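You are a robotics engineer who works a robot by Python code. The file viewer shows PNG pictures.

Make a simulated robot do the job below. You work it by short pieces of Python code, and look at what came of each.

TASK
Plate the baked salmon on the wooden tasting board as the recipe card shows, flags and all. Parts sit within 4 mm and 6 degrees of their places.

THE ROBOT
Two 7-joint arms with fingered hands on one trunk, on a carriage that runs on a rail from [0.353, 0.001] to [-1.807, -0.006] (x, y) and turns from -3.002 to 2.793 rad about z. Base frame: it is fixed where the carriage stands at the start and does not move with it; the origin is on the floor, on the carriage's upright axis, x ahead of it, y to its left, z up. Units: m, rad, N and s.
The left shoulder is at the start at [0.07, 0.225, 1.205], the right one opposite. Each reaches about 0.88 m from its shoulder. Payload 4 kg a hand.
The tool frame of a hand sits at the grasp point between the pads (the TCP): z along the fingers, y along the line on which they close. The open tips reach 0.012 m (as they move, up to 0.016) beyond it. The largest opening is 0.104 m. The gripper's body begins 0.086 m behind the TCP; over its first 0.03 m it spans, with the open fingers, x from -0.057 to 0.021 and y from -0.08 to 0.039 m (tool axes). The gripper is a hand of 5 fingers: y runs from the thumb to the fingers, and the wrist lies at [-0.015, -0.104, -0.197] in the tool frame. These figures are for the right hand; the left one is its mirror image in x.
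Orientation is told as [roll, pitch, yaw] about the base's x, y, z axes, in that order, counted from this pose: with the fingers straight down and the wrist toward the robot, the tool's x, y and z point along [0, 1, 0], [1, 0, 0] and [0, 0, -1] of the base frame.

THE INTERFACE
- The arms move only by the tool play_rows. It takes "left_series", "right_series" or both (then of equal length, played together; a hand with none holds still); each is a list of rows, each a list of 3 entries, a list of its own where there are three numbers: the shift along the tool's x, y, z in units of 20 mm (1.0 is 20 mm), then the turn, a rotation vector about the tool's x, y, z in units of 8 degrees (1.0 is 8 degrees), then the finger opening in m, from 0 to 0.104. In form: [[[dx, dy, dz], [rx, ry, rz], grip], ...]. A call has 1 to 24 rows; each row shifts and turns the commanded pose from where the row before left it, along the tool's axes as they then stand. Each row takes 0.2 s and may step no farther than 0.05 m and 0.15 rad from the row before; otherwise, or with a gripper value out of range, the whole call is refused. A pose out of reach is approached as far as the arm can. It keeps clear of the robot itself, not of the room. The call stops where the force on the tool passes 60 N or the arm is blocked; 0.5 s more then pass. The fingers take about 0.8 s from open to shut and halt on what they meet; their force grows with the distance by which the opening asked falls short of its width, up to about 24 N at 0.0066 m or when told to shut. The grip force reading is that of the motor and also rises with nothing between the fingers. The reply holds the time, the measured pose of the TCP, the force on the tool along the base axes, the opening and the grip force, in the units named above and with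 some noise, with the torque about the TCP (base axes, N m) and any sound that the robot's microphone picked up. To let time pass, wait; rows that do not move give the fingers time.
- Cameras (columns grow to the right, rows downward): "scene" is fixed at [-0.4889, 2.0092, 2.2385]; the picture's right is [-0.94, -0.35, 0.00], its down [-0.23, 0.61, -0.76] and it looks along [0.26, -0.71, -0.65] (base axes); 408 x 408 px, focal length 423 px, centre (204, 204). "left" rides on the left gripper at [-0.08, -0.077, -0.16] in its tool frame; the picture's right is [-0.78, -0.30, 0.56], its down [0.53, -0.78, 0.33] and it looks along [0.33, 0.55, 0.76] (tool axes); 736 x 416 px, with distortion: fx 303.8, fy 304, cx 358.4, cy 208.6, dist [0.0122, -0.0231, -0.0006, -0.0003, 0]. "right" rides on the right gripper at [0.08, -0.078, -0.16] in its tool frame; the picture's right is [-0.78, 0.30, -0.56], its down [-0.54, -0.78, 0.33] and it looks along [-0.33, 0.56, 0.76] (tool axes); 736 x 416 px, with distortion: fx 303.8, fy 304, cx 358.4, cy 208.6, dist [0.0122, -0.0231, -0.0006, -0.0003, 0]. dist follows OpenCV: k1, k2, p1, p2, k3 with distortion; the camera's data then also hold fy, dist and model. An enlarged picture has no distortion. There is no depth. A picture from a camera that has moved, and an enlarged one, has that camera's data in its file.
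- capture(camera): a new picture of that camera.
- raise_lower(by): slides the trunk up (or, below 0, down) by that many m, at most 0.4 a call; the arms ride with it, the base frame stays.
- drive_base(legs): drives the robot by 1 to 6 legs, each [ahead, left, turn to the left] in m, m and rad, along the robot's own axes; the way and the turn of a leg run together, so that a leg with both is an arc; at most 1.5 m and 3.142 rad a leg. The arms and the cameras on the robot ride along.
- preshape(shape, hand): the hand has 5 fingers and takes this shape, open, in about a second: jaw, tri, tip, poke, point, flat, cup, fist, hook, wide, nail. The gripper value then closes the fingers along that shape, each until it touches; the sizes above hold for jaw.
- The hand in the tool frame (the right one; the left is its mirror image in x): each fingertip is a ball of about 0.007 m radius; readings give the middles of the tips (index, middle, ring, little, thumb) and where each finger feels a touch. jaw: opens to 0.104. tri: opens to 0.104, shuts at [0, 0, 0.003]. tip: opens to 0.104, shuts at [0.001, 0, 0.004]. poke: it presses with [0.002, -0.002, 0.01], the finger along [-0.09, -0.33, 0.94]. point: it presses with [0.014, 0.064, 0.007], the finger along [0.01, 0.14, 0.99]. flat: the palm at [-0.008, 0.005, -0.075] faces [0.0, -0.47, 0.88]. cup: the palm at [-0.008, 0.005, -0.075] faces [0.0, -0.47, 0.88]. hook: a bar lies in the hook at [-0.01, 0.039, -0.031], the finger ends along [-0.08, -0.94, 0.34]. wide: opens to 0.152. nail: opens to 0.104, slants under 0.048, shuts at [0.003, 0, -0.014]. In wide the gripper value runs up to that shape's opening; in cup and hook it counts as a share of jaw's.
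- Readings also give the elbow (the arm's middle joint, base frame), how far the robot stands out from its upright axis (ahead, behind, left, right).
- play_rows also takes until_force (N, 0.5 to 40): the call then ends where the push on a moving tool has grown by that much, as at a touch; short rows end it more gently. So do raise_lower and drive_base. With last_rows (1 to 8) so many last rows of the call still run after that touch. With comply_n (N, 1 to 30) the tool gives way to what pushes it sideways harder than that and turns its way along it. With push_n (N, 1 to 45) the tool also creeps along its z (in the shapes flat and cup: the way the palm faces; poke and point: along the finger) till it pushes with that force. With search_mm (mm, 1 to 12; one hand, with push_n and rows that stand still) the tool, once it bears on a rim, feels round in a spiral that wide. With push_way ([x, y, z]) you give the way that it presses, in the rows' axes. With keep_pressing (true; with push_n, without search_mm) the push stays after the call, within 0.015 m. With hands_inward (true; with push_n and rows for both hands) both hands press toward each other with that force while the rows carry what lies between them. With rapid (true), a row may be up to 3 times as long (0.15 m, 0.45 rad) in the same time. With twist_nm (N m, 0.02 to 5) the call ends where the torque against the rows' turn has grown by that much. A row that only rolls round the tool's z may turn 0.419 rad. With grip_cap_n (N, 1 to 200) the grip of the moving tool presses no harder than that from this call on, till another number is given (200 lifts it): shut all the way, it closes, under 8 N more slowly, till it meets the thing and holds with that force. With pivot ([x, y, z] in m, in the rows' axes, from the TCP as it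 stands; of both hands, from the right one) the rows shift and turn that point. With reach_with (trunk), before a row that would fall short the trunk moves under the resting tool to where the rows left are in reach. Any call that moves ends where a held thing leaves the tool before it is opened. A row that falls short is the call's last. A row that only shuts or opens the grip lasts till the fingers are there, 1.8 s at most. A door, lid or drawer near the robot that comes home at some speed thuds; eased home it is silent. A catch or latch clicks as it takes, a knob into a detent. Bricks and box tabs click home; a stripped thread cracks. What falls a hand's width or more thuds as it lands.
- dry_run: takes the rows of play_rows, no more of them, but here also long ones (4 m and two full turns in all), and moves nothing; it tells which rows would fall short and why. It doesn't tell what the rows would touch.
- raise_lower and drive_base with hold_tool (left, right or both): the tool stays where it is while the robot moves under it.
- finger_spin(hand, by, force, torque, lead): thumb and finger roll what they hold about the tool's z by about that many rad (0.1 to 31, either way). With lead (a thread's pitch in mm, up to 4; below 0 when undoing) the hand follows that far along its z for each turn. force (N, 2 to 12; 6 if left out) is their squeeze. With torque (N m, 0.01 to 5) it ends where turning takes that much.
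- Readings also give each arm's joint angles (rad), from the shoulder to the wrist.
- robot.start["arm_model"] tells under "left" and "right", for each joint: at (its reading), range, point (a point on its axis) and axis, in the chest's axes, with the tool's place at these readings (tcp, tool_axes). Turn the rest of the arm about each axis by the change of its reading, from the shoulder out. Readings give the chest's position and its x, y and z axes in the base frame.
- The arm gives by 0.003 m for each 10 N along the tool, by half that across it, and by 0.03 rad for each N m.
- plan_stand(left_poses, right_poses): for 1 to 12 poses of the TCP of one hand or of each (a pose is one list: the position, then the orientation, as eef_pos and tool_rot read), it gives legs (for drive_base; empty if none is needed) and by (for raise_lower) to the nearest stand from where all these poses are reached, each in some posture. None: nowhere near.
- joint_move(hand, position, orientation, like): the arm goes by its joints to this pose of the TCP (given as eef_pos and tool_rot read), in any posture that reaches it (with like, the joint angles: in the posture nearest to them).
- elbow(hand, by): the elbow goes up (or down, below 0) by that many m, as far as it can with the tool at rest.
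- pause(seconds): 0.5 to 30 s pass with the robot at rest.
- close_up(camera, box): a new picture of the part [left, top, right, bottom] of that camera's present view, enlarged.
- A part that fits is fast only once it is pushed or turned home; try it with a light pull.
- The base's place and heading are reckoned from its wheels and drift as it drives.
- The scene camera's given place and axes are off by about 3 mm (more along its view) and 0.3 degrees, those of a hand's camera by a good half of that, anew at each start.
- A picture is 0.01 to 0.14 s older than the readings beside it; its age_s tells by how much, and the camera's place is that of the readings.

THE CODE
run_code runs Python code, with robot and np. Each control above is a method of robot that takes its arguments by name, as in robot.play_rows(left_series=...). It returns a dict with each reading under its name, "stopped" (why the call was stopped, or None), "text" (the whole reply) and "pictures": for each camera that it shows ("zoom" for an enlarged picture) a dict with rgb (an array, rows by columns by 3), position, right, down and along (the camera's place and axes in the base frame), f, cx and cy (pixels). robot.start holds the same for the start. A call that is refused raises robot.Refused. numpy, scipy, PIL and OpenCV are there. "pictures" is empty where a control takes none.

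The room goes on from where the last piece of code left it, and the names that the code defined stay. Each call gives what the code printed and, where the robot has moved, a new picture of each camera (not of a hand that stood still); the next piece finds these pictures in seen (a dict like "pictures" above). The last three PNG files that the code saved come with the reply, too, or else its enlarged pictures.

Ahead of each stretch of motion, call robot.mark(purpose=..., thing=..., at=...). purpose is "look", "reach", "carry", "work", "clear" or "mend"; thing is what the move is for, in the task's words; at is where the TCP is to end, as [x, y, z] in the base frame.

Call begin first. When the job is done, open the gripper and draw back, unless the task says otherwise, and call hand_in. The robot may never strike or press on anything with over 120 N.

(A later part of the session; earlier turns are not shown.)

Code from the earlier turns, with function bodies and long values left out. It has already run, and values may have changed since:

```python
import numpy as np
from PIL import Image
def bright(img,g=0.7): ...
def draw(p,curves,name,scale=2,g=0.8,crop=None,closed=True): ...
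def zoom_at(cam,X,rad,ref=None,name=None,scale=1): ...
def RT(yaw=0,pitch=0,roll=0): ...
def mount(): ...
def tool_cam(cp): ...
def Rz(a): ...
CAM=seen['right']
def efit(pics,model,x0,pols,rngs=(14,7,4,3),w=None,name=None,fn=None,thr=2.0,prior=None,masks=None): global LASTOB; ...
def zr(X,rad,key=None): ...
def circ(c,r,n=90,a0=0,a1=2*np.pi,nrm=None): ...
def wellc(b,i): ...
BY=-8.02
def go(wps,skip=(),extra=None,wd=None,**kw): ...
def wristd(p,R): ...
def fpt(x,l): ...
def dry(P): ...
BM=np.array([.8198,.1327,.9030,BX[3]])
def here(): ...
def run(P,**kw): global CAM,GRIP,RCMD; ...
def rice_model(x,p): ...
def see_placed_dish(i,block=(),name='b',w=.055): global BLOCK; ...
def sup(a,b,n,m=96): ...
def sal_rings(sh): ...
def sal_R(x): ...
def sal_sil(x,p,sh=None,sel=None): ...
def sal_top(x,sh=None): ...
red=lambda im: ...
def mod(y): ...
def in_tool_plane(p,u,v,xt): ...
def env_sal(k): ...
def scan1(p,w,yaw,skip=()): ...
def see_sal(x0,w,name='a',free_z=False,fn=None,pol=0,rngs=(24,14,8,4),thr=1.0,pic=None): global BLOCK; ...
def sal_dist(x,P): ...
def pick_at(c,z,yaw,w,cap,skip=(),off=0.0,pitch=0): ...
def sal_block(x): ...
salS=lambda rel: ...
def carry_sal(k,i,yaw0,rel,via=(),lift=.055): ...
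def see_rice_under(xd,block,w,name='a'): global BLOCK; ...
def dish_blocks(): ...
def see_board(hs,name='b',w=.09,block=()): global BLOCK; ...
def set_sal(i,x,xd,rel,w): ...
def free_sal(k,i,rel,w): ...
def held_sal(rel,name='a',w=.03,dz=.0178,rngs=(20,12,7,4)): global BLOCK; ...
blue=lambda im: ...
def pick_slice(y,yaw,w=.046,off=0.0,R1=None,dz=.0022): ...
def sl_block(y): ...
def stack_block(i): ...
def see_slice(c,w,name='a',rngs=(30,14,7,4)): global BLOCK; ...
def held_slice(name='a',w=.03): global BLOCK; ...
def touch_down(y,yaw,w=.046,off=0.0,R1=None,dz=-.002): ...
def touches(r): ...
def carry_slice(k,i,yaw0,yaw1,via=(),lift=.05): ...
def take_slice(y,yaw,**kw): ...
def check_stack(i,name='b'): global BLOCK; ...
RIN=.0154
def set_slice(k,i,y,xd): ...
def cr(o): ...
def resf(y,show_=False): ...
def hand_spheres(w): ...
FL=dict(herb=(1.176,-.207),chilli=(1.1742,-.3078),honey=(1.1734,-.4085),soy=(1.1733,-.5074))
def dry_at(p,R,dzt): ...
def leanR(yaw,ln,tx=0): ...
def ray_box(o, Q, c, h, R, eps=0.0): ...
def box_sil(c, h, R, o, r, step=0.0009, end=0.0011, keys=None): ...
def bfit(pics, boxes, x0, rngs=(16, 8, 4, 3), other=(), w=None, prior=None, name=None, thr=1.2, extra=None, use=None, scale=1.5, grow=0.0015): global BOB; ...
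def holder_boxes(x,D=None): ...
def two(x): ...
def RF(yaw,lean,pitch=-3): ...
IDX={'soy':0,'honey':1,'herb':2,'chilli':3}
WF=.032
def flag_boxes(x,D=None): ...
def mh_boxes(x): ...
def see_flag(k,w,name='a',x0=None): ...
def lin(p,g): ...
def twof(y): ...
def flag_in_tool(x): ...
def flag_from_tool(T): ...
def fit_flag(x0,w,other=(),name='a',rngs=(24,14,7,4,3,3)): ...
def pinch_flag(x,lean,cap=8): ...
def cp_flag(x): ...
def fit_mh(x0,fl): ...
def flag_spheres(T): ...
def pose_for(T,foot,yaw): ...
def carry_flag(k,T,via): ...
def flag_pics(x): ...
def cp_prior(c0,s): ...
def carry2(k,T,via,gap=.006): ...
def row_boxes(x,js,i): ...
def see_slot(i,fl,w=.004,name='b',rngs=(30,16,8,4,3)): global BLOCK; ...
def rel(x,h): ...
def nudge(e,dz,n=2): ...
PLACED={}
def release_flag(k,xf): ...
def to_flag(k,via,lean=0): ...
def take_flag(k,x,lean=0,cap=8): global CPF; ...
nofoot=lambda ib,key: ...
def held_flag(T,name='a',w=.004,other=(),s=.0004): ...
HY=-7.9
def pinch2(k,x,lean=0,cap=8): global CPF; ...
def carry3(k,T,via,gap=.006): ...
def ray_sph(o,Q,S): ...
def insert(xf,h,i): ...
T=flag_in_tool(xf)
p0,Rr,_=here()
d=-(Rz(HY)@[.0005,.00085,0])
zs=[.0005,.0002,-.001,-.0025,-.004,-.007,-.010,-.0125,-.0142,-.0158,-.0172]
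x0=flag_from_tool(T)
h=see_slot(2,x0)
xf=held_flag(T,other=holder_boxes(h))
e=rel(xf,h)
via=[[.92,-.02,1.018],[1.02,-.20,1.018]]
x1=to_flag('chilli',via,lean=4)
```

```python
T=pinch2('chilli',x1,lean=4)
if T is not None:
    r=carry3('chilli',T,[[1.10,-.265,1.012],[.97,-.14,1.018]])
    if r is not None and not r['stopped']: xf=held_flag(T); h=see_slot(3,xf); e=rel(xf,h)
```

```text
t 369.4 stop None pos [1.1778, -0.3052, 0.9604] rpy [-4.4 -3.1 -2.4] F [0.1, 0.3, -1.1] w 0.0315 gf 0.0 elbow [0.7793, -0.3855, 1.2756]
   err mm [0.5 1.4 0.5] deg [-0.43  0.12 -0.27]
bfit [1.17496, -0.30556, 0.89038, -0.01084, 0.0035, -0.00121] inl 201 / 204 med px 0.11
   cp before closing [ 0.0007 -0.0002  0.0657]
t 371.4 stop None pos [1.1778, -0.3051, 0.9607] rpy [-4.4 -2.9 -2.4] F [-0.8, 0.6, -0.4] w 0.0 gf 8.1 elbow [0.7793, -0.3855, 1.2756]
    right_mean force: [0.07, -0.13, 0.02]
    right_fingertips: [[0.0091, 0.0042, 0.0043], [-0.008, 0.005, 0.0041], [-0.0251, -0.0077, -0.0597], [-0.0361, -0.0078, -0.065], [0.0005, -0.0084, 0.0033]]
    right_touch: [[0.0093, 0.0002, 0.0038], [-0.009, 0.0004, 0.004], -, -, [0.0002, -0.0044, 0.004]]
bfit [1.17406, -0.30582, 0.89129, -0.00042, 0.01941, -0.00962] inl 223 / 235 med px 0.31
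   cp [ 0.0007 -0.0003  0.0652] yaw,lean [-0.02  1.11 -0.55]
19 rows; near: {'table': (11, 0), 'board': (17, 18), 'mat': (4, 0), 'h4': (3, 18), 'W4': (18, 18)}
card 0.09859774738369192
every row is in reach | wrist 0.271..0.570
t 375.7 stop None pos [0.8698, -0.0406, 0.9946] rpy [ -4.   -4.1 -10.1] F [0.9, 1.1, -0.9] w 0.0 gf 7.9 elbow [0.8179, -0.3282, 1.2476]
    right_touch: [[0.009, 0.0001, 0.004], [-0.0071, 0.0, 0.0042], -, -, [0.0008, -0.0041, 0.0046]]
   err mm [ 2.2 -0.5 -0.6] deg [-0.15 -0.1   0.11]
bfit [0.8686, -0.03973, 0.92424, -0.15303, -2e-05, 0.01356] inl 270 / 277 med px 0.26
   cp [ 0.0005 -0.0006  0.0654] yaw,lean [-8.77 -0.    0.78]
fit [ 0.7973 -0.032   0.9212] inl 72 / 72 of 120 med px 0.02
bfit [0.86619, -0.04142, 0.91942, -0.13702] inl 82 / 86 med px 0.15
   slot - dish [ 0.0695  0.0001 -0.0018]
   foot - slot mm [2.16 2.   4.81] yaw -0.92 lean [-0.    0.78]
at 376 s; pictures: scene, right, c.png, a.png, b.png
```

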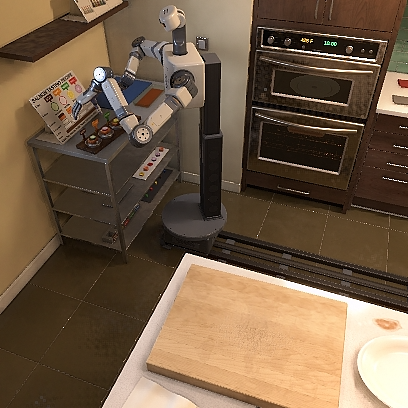

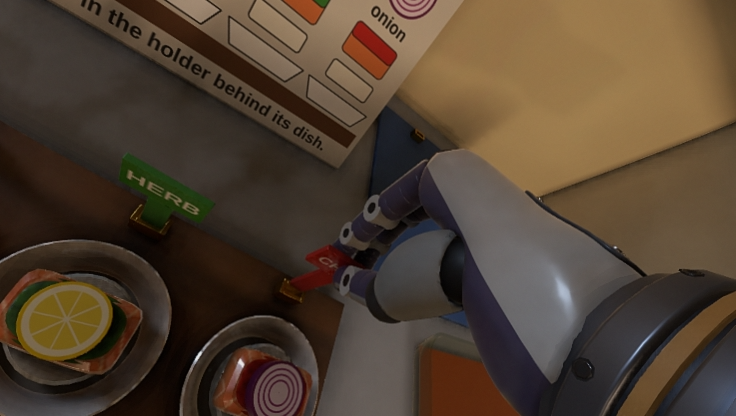

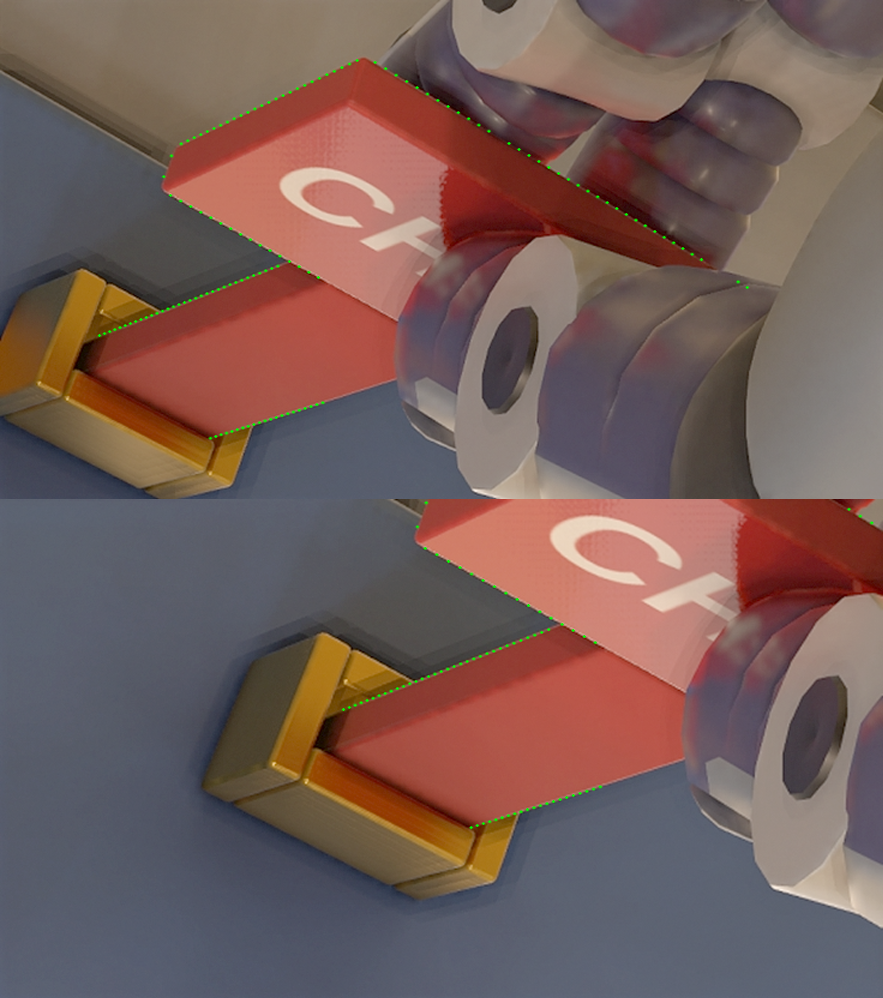

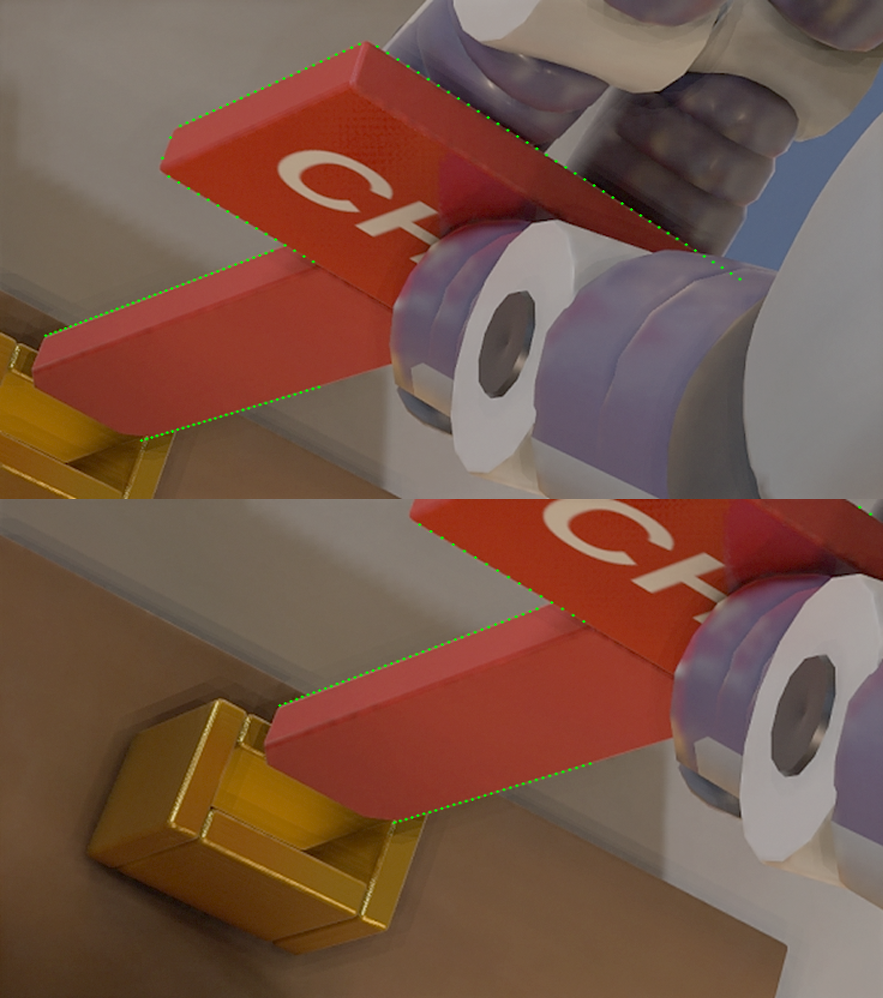

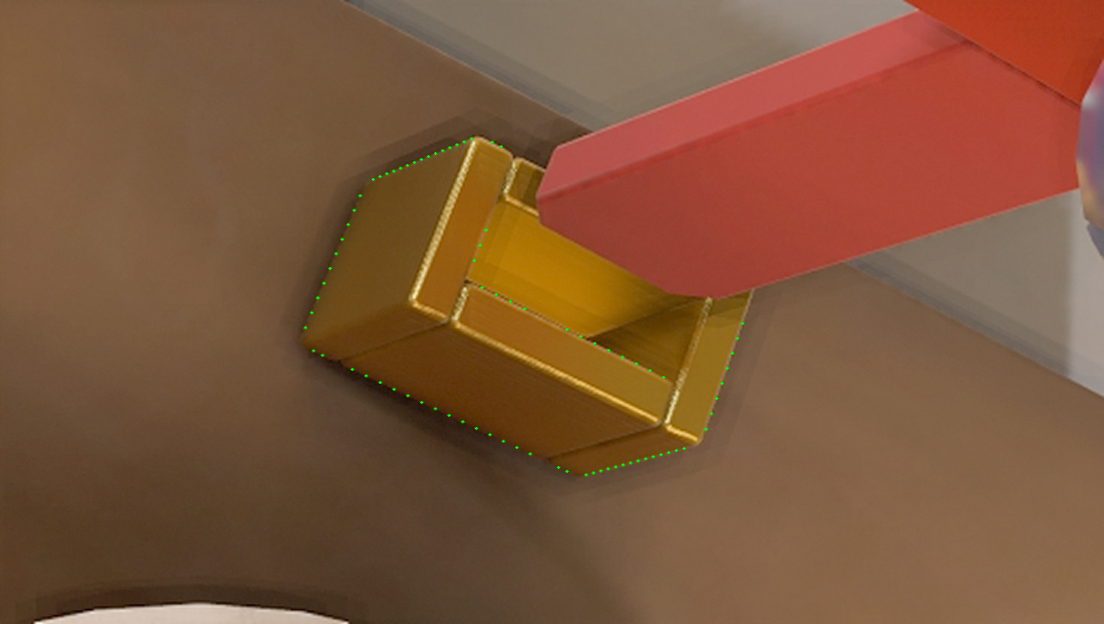

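```python
def insert(e,T,i):
    p0,Rr,_=here(); d=-(Rz(HY)@[e[0],e[1],0]); D=e[2]+.016+.0014
    zs=[max(e[2]-.0015,.0003)]+[z+e[2] for z in (0,.0015,.003,.0045,.007,.010,.0125)]; zs+=list(np.linspace(zs[-1],D,4)[1:])
    r=run([(p0+d+[0,0,-z],Rr,0) for z in zs],until_force=2.5); print('   went down',p0[2]-here()[0][2])
    x0=flag_from_tool(T); h=see_slot(i,x0); x=held_flag(T,other=holder_boxes(h)); return x,h,rel(x,h),r
T=flag_in_tool(xf); CPF=np.array([.0004,-.0004,.0654])
r=nudge(e,.0025)
xf=held_flag(T); h=see_slot(3,xf); e=rel(xf,h)
if np.abs(e[:2]).max()<.0012 and e[2]>.0008:
    T=flag_in_tool(xf); xf,h,e,r=insert(e,T,3)
    if e[2]<-.0148 and np.abs(e[:2]).max()<.0013: x=release_flag('chilli',xf)
```

```text
t 376.4 stop None pos [0.8657, -0.0431, 0.9919] rpy [ -4.   -4.1 -10.1] F [0.5, -0.8, 0.6] w 0.0 gf 8.1 elbow [0.8159, -0.3262, 1.2466]
    right_touch: [[0.0097, 0.0, 0.0036], [-0.0083, 0.0001, 0.0038], -, -, [0.0008, -0.004, 0.0044]]
   err mm [-1.5  0.4  0.4] deg [-0.03 -0.09  0.04]
bfit [0.86472, -0.0409, 0.9221, -0.15477, -9e-05, 0.01504] inl 273 / 282 med px 0.23
   cp [ 0.0005 -0.0006  0.0655] yaw,lean [-8.87 -0.01  0.86]
fit [ 0.7963 -0.031   0.9214] inl 75 / 75 of 120 med px 0.01
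bfit [0.86518, -0.04056, 0.91964, -0.13802] inl 75 / 86 med px 0.25
   slot - dish [ 0.0695  0.     -0.0018]
   foot - slot mm [-0.41 -0.4   2.46] yaw -0.96 lean [-0.01  0.86]
t 379.3 stop stopped in row 11 (right hand): the force on the tool changed by as much as pos [0.866, -0.041, 0.9728] rpy [ -4.   -4.1 -10. ] F [1.0, 1.1, 0.6] w 0.0 gf 7.9 elbow [0.8171, -0.3298, 1.2363]
    right_touch: [[0.009, -0.0004, 0.0044], [-0.008, 0.0003, 0.004], -, -, [0.0017, -0.0038, 0.0025]]
   err mm [ 1.2 -1.4  2.4] deg [ 0.02 -0.09  0.21]
   went down 0.017463111708007073
fit [ 0.7982 -0.0326  0.9216] inl 74 / 74 of 120 med px 0.01
bfit [0.86713, -0.04197, 0.91978, -0.13727] inl 74 / 76 med px 0.19
   slot - dish [ 0.0695  0.0002 -0.0018]
bfit [0.8663, -0.04077, 0.90479, -0.15931, 0.00462, 0.02973] inl 218 / 221 med px 0.22
   cp [ 0.0005 -0.0008  0.0654] yaw,lean [-9.13  0.26  1.7 ]
   foot - slot mm [ -0.98   1.07 -14.99] yaw -1.26 lean [0.26 1.7 ]
t 380.8 stop None pos [0.8661, -0.0411, 0.9726] rpy [ -4.   -4.1 -10. ] F [-0.3, -0.6, 0.3] w 0.0324 gf 0.0 elbow [0.8171, -0.3298, 1.2363]
    right_mean force: [0.06, 0.05, 0.36]
    right_fingertips: [[0.0092, 0.0235, 0.004], [-0.0087, 0.0236, 0.003], [-0.0246, -0.007, -0.0569], [-0.0354, -0.0081, -0.0624], [0.0001, -0.0236, 0.0025]]
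fit [ 0.7982 -0.0325  0.9216] inl 74 / 74 of 120 med px 0.01
bfit [0.86715, -0.04191, 0.91985, -0.1345] inl 69 / 70 med px 0.14
   slot - dish [ 0.0696  0.0002 -0.0018]
bfit [0.8665, -0.04126, 0.90377, -0.13032, 5e-05, 0.0] inl 201 / 201 med px 0.08
   foot - slot mm [ -0.73   0.56 -16.07] yaw 0.24 lean [0. 0.]
at 381 s; pictures: scene, right, b.png, a.png
```

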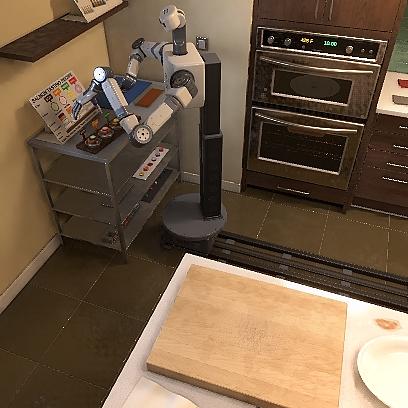

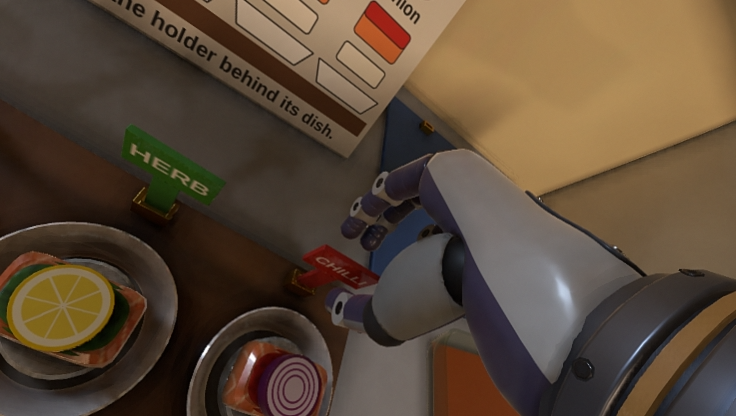

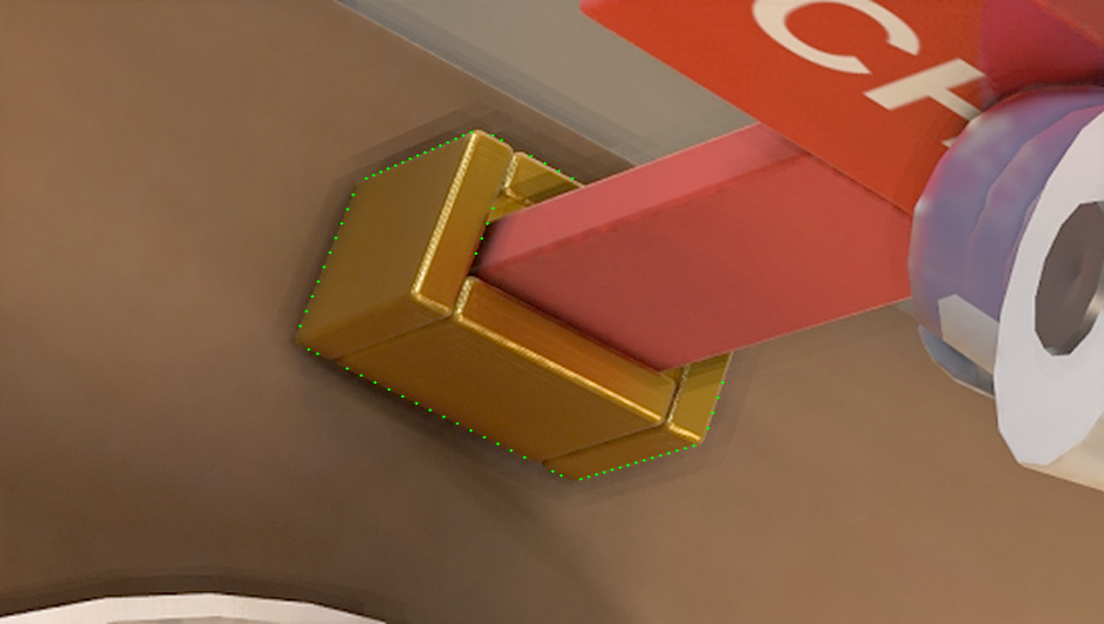

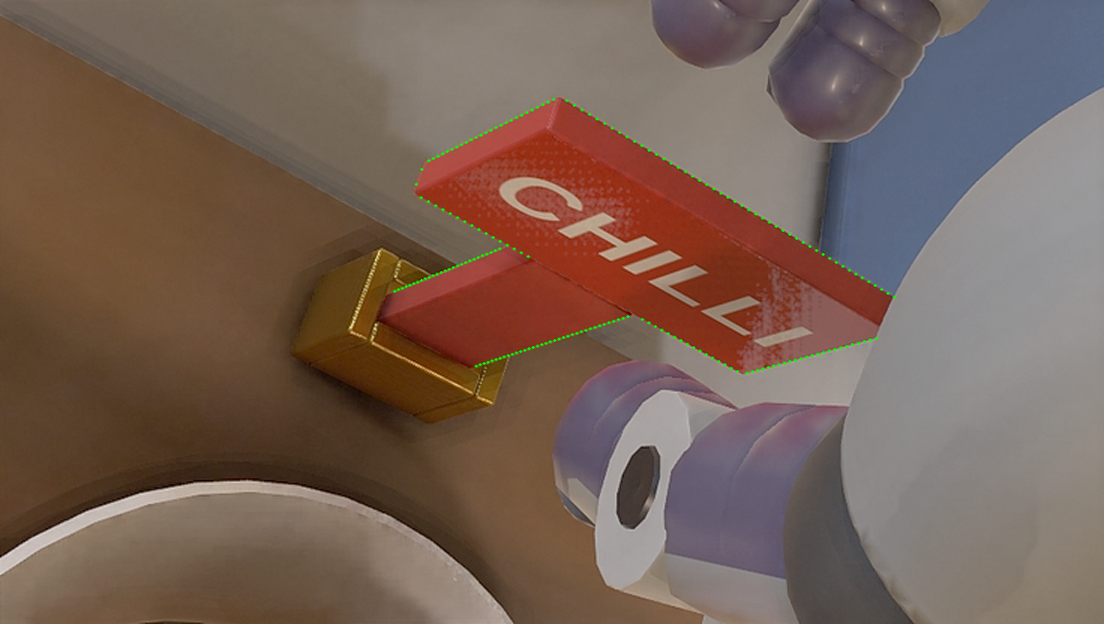

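```python
t_,Rm_=mount(); pts=np.array([wellc(BM,i)+Rz(BY)@[a,b,c] for i in range(4) for a,b,c in((.046,0,.018),(-.046,0,.018),(0,.046,.018),(0,-.046,.018),(.07,.023,.076),(.07,-.023,.076))])
best=[]
for yaw in(-60,-45,-30,-15):
  for x in(.82,.86,.90):
    for y in(-.16,-.12,-.08,-.04,0,.04):
      for z in(1.08,1.12,1.15):
        R=RT(yaw); p=np.array([x,y,z]); o=p+R@t_; Rc=R@Rm_; d=(pts-o)@Rc; uv=d[:,:2]/d[:,2:]*304+[358,208]
        S=hand_spheres(.06)[:-1].copy(); S[:,:3]=p+S[:,:3]@R.T
        ok=(uv[:,0]>5)&(uv[:,0]<730)&(uv[:,1]>5)&(uv[:,1]<411)&~ray_sph(o,pts,S)
        if wristd(p,R)>.27: best.append((int(ok.sum()),yaw,x,y,z,round(wristd(p,R),3)))
best.sort(key=lambda b:(-b[0],b[3])); print(best[:15])
```

```text
[(19, -15, 0.82, 0.04, 1.15, np.float64(0.271)), (18, -45, 0.82, 0.04, 1.15, np.float64(0.323)), (18, -30, 0.82, 0.04, 1.12, np.float64(0.293)), (18, -15, 0.86, 0.04, 1.15, np.float64(0.299)), (17, -30, 0.82, 0.04, 1.15, np.float64(0.296)), (16, -15, 0.86, 0, 1.15, np.float64(0.274)), (16, -60, 0.82, 0.04, 1.15, np.float64(0.35)), (16, -30, 0.82, 0.04, 1.08, np.float64(0.294)), (16, -30, 0.86, 0.04, 1.15, np.float64(0.322)), (16, -15, 0.86, 0.04, 1.12, np.float64(0.297)), (15, -60, 0.82, 0, 1.12, np.float64(0.317)), (15, -60, 0.82, 0, 1.15, np.float64(0.32)), (15, -45, 0.82, 0, 1.12, np.float64(0.29)), (15, -45, 0.82, 0, 1.15, np.float64(0.293)), (15, -15, 0.86, 0, 1.08, np.float64(0.273))]
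at 381 s; pictures: none, as the robot has not moved
```

```python
p0,Rr,_=here(); q=np.array([.835,.035,1.15])
P=go([(p0+[0,0,.04],Rr,WF),(q,RT(-18),.09)],vmax=.035,acc=.012,blend=.015)
if dry(P):
    robot.mark(purpose='clear',thing='chilli flag',at=q.tolist()); r=run(P)
    p=zr(np.r_[BM[:2]+[.02,0],.93],.24); Image.fromarray(bright(p['rgb'],.75)).resize((1472,832),Image.LANCZOS).save('a.png')
    sc=robot.capture(camera='scene')['pictures']['scene']; p=zoom_at('scene',np.r_[BM[:2],.93],.27,ref=sc); Image.fromarray(bright(p['rgb'],.7)).resize((900,900),Image.LANCZOS).save('b.png')
```

```text
9 rows; near: {'pf_chilli': (11, 0), 'ps_chilli': (18, 0)}
every row is in reach | wrist 0.261..0.282
t 383.5 stop None pos [0.8316, 0.0372, 1.1501] rpy [  0.    0.2 -17.9] F [0.8, 0.1, 0.0] w 0.0917 gf 0.1 elbow [0.8609, -0.2382, 1.349]
   err mm [-2.3  2.5 -0. ] deg [0.13 0.04 0.18]
at 383 s; pictures: scene, right, a.png, b.png
```

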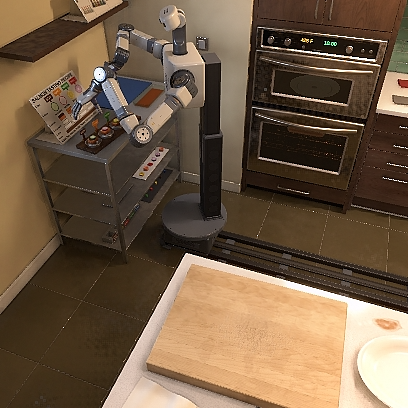

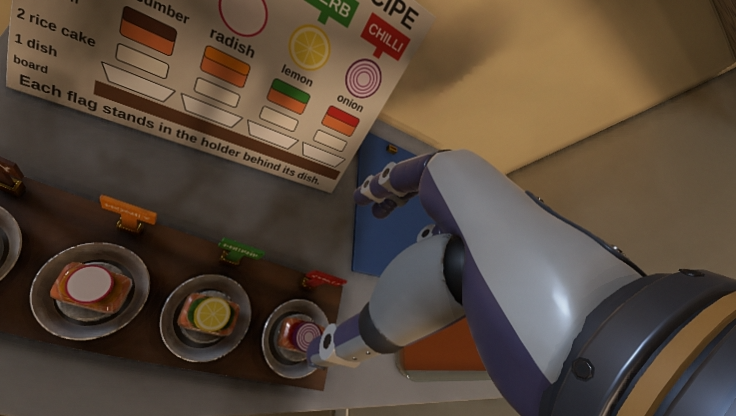

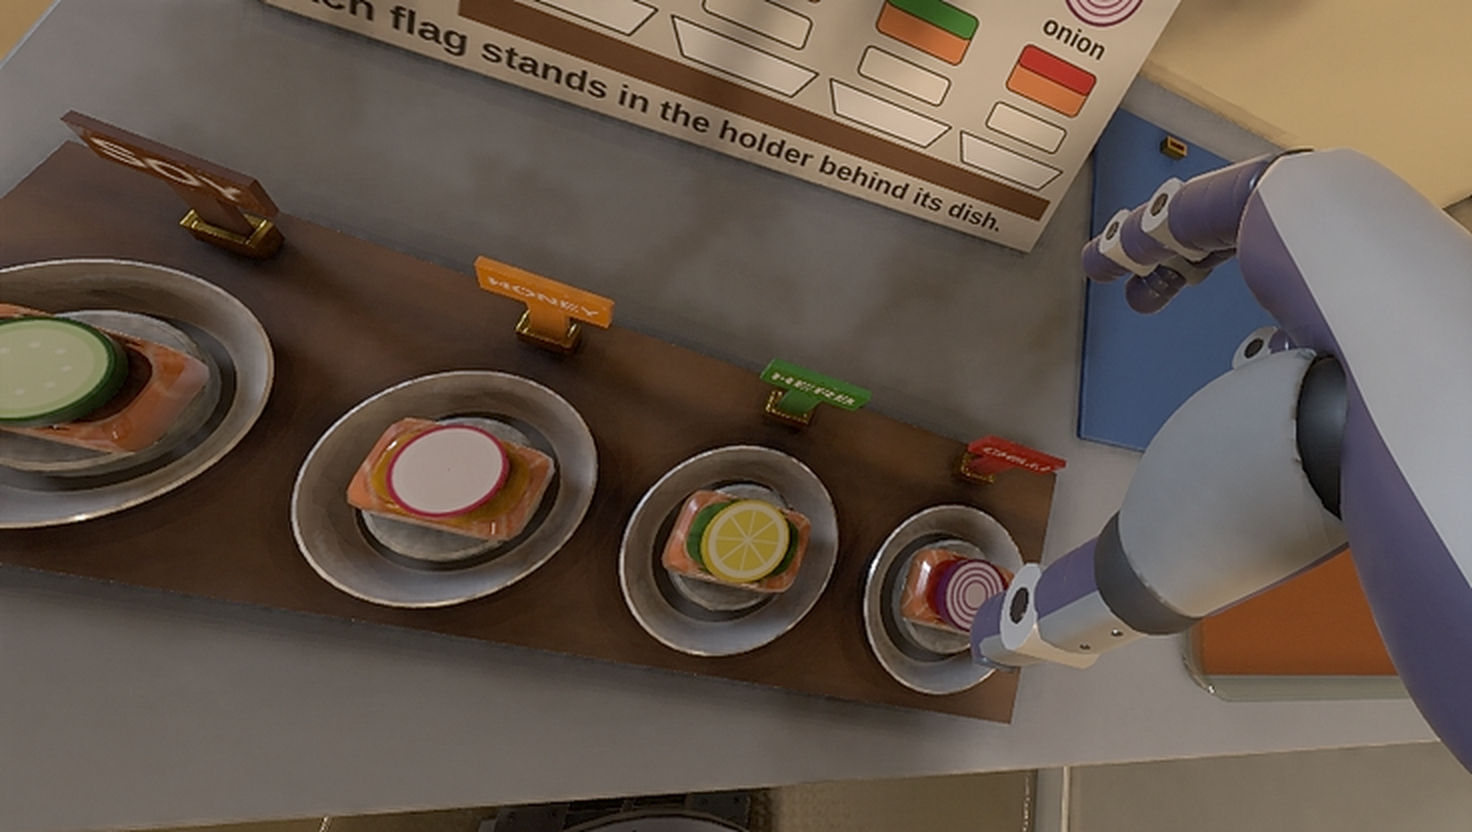

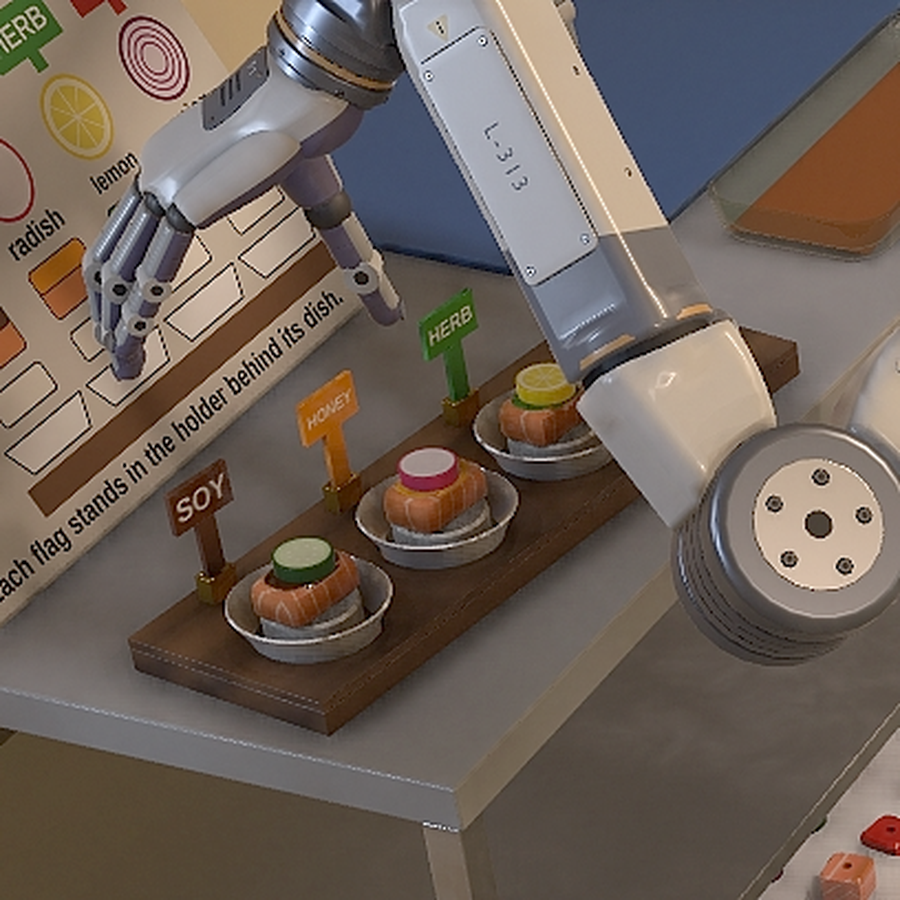

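```python
for k in('honey','herb','chilli'):
    i=IDX[k]; print('==',k)
    xd=see_placed_dish(i,sl_block(np.r_[wellc(BM,i)[:2],.952])+stack_block(i),w=.09,name=None)
    y=see_slice(xd+[0,0,.029],.09,None); print('   slice - dish mm',((y-xd)*1000).round(1))
    x0=PLACED[k].copy(); c=xd+Rz(HY)@[.0697,0,-.0018]; x0[:3]=c-[0,0,.016]
    h=see_slot(i,x0,w=.09,name=None); x0[:3]=h[:3]-[0,0,.016]
    x=bfit(zr(fpt(x0,[0,0,.045]),.036),flag_boxes,x0,rngs=(20,12,6,4,3),other=holder_boxes(h),thr=.8,prior=[.001,.001,.001,.2,.2,.2]); rel(x,h)
L=robot.capture(camera='left')['pictures']['left']; print('== soy (left camera)')
x0=PLACED['soy'].copy(); ps=zoom_at('left',fpt(x0,[0,0,.035]),.045,ref=L)
h=bfit(ps,holder_boxes,[*(x0[:3]+[0,0,.016]),np.radians(HY)],rngs=(40,24,12,6,4,3),other=flag_boxes(x0),thr=.8,prior=[.01,.01,.0005,.002]); x0[:3]=h[:3]-[0,0,.016]
x=bfit(ps,flag_boxes,x0,rngs=(20,12,6,4,3),other=holder_boxes(h),thr=.8,prior=[.001,.001,.001,.2,.2,.2],name='a'); rel(x,h)
c=wellc(BM,0)+[0,0,.018]; pd=zoom_at('left',c,.06,ref=L); BLOCK=[]
xd=efit(pd,lambda x:[circ(x[:3],.046,120)],c,[1],rngs=(24,16,10,6,4,3)); y=efit(pd,lambda y:[circ(y,RIN)],xd+[0,0,.029],[1],rngs=(14,7,4),thr=1.5,fn=blue)
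print('   slice - dish mm',((y-xd)*1000).round(1)); draw(pd,[circ(xd,.046,120),circ(y,RIN)],'b',1.5,.7);
```

```text
== honey
fit [0.8264 0.1866 0.9203] inl 120 / 120 of 120 med px 0.01
fit [0.8273 0.1872 0.949 ] inl 90 / 90 of 90 med px 0.22
   slice - dish mm [ 0.9  0.6 28.7]
fit [0.8264 0.1866 0.9204] inl 120 / 120 of 120 med px 0.02
bfit [0.89659, 0.17727, 0.91856, -0.13793] inl 68 / 71 med px 0.21
   slot - dish [ 0.0708  0.0004 -0.0018]
bfit [0.89638, 0.17714, 0.90303, -0.12262, -0.00057, -0.00227] inl 194 / 200 med px 0.05
   foot - slot mm [ -0.2   -0.16 -15.53] yaw 0.88 lean [-0.03 -0.13]
== herb
fit [0.8124 0.0783 0.9209] inl 120 / 120 of 120 med px 0.01
fit [0.8128 0.079  0.9499] inl 90 / 90 of 90 med px 0.23
   slice - dish mm [ 0.4  0.7 29. ]
fit [0.8124 0.0783 0.9209] inl 120 / 120 of 120 med px 0.01
bfit [0.88147, 0.06837, 0.91907, -0.1377] inl 76 / 81 med px 0.31
   slot - dish [ 0.0698 -0.0004 -0.0018]
bfit [0.88121, 0.06786, 0.9036, -0.14171, -0.00056, -0.00289] inl 206 / 207 med px 0.07
   foot - slot mm [ -0.18  -0.55 -15.48] yaw -0.23 lean [-0.03 -0.17]
== chilli
fit [ 0.7975 -0.0312  0.9212] inl 89 / 89 of 120 med px 0.01
fit [ 0.7973 -0.0317  0.9503] inl 54 / 54 of 90 med px 0.23
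   slice - dish mm [-0.2 -0.5 29.1]
fit [ 0.7975 -0.0312  0.9212] inl 89 / 89 of 120 med px 0.02
bfit [0.86639, -0.0406, 0.91935, -0.13812] inl 70 / 77 med px 0.24
   slot - dish [ 0.0695  0.0002 -0.0018]
bfit [0.86556, -0.03974, 0.90416, -0.13202, -0.00129, -0.00491] inl 199 / 200 med px 0.08
   foot - slot mm [ -0.93   0.73 -15.19] yaw 0.35 lean [-0.07 -0.28]
== soy (left camera)
bfit [0.9188, 0.28232, 0.88615, -0.13779] inl 40 / 64 med px 0.78
bfit [0.91001, 0.28757, 0.88286, -0.13409, 0.0501, 0.01525] inl 123 / 156 med px 0.39
   foot - slot mm [-9.43  3.99 -3.29] yaw 0.21 lean [2.87 0.87]
fit [0.8445 0.2972 0.9198] inl 120 / 120 of 120 med px 0.01
fit [0.8431 0.2962 0.9493] inl 90 / 90 of 90 med px 0.22
   slice - dish mm [-1.4 -1.  29.4]
at 383 s; pictures: a.png, b.png
```

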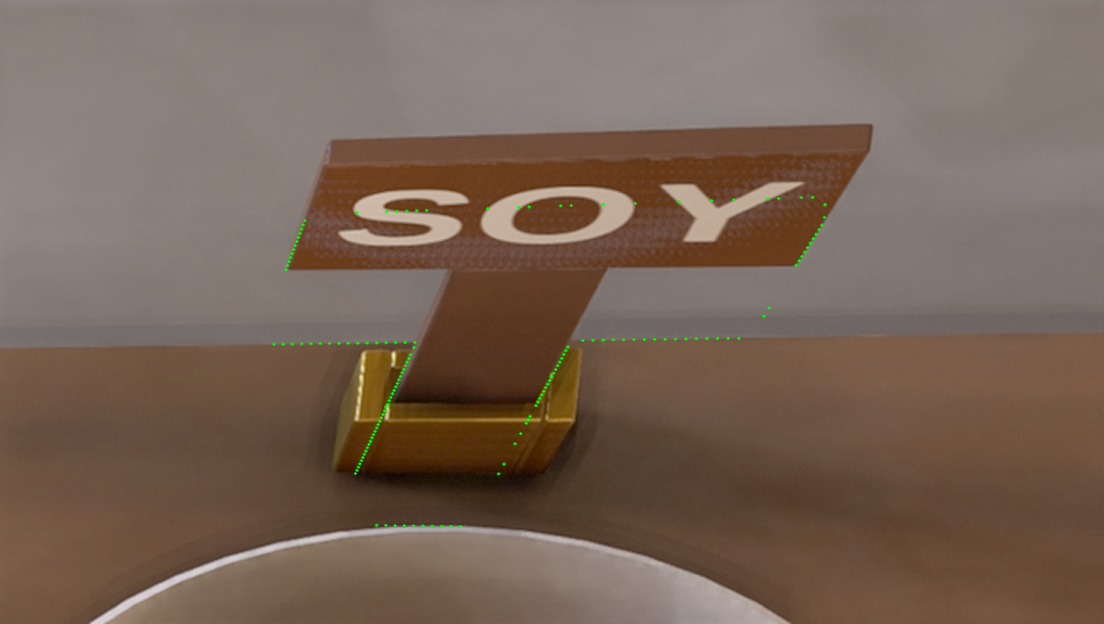

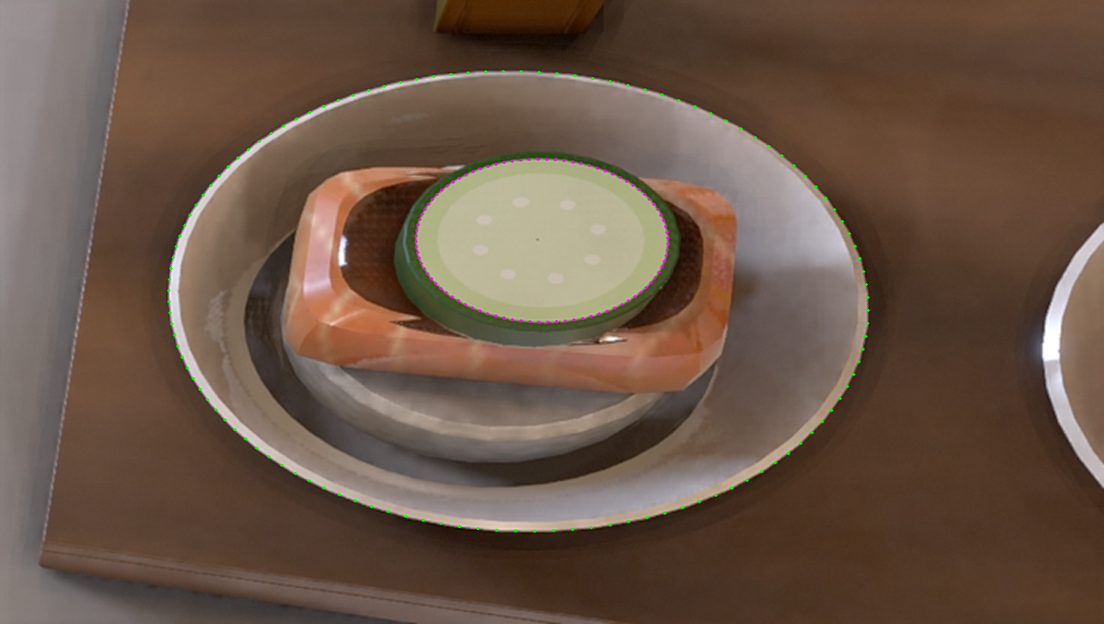

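```python
c=xd+Rz(HY)@[.0688,-.0006,-.0018]; x0=np.r_[c-[0,0,.016],np.radians(HY),0,0]
h=bfit(ps,holder_boxes,[*c,np.radians(HY)],rngs=(10,6,4,3),other=flag_boxes(x0),thr=.8,prior=[.002,.002,2e-5,.002]); x0[:3]=h[:3]-[0,0,.016]
x=bfit(ps,flag_boxes,x0,rngs=(14,8,6,4,3),other=holder_boxes(h),thr=.8,prior=[.001,.001,.001,.2,.2,.2],name='a'); rel(x,h); print(Rz(-HY)@(h[:3]-xd))
```

```text
bfit [0.9125, 0.28685, 0.91803, -0.13792] inl 73 / 89 med px 0.41
bfit [0.91434, 0.28609, 0.89788, -0.1669, 0.0039, 0.00578] inl 178 / 184 med px 0.13
   foot - slot mm [  1.93  -0.51 -20.16] yaw -1.66 lean [0.22 0.33]
[ 0.0688 -0.0009 -0.0018]
at 383 s; pictures: a.png
```

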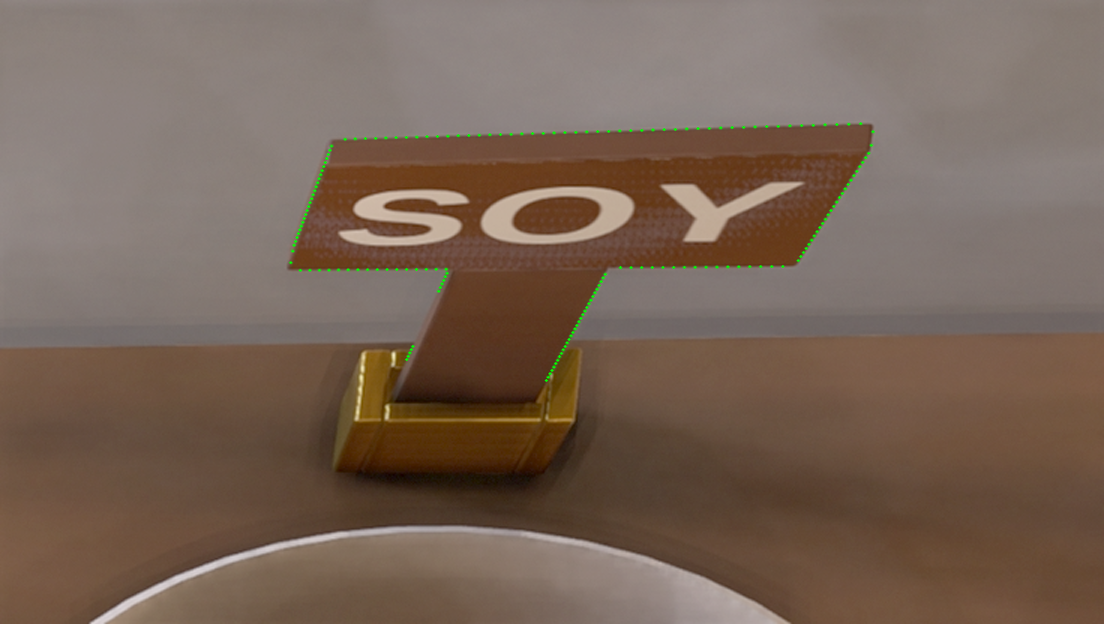

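Request:
hand_in()

```text
Handed in.
```

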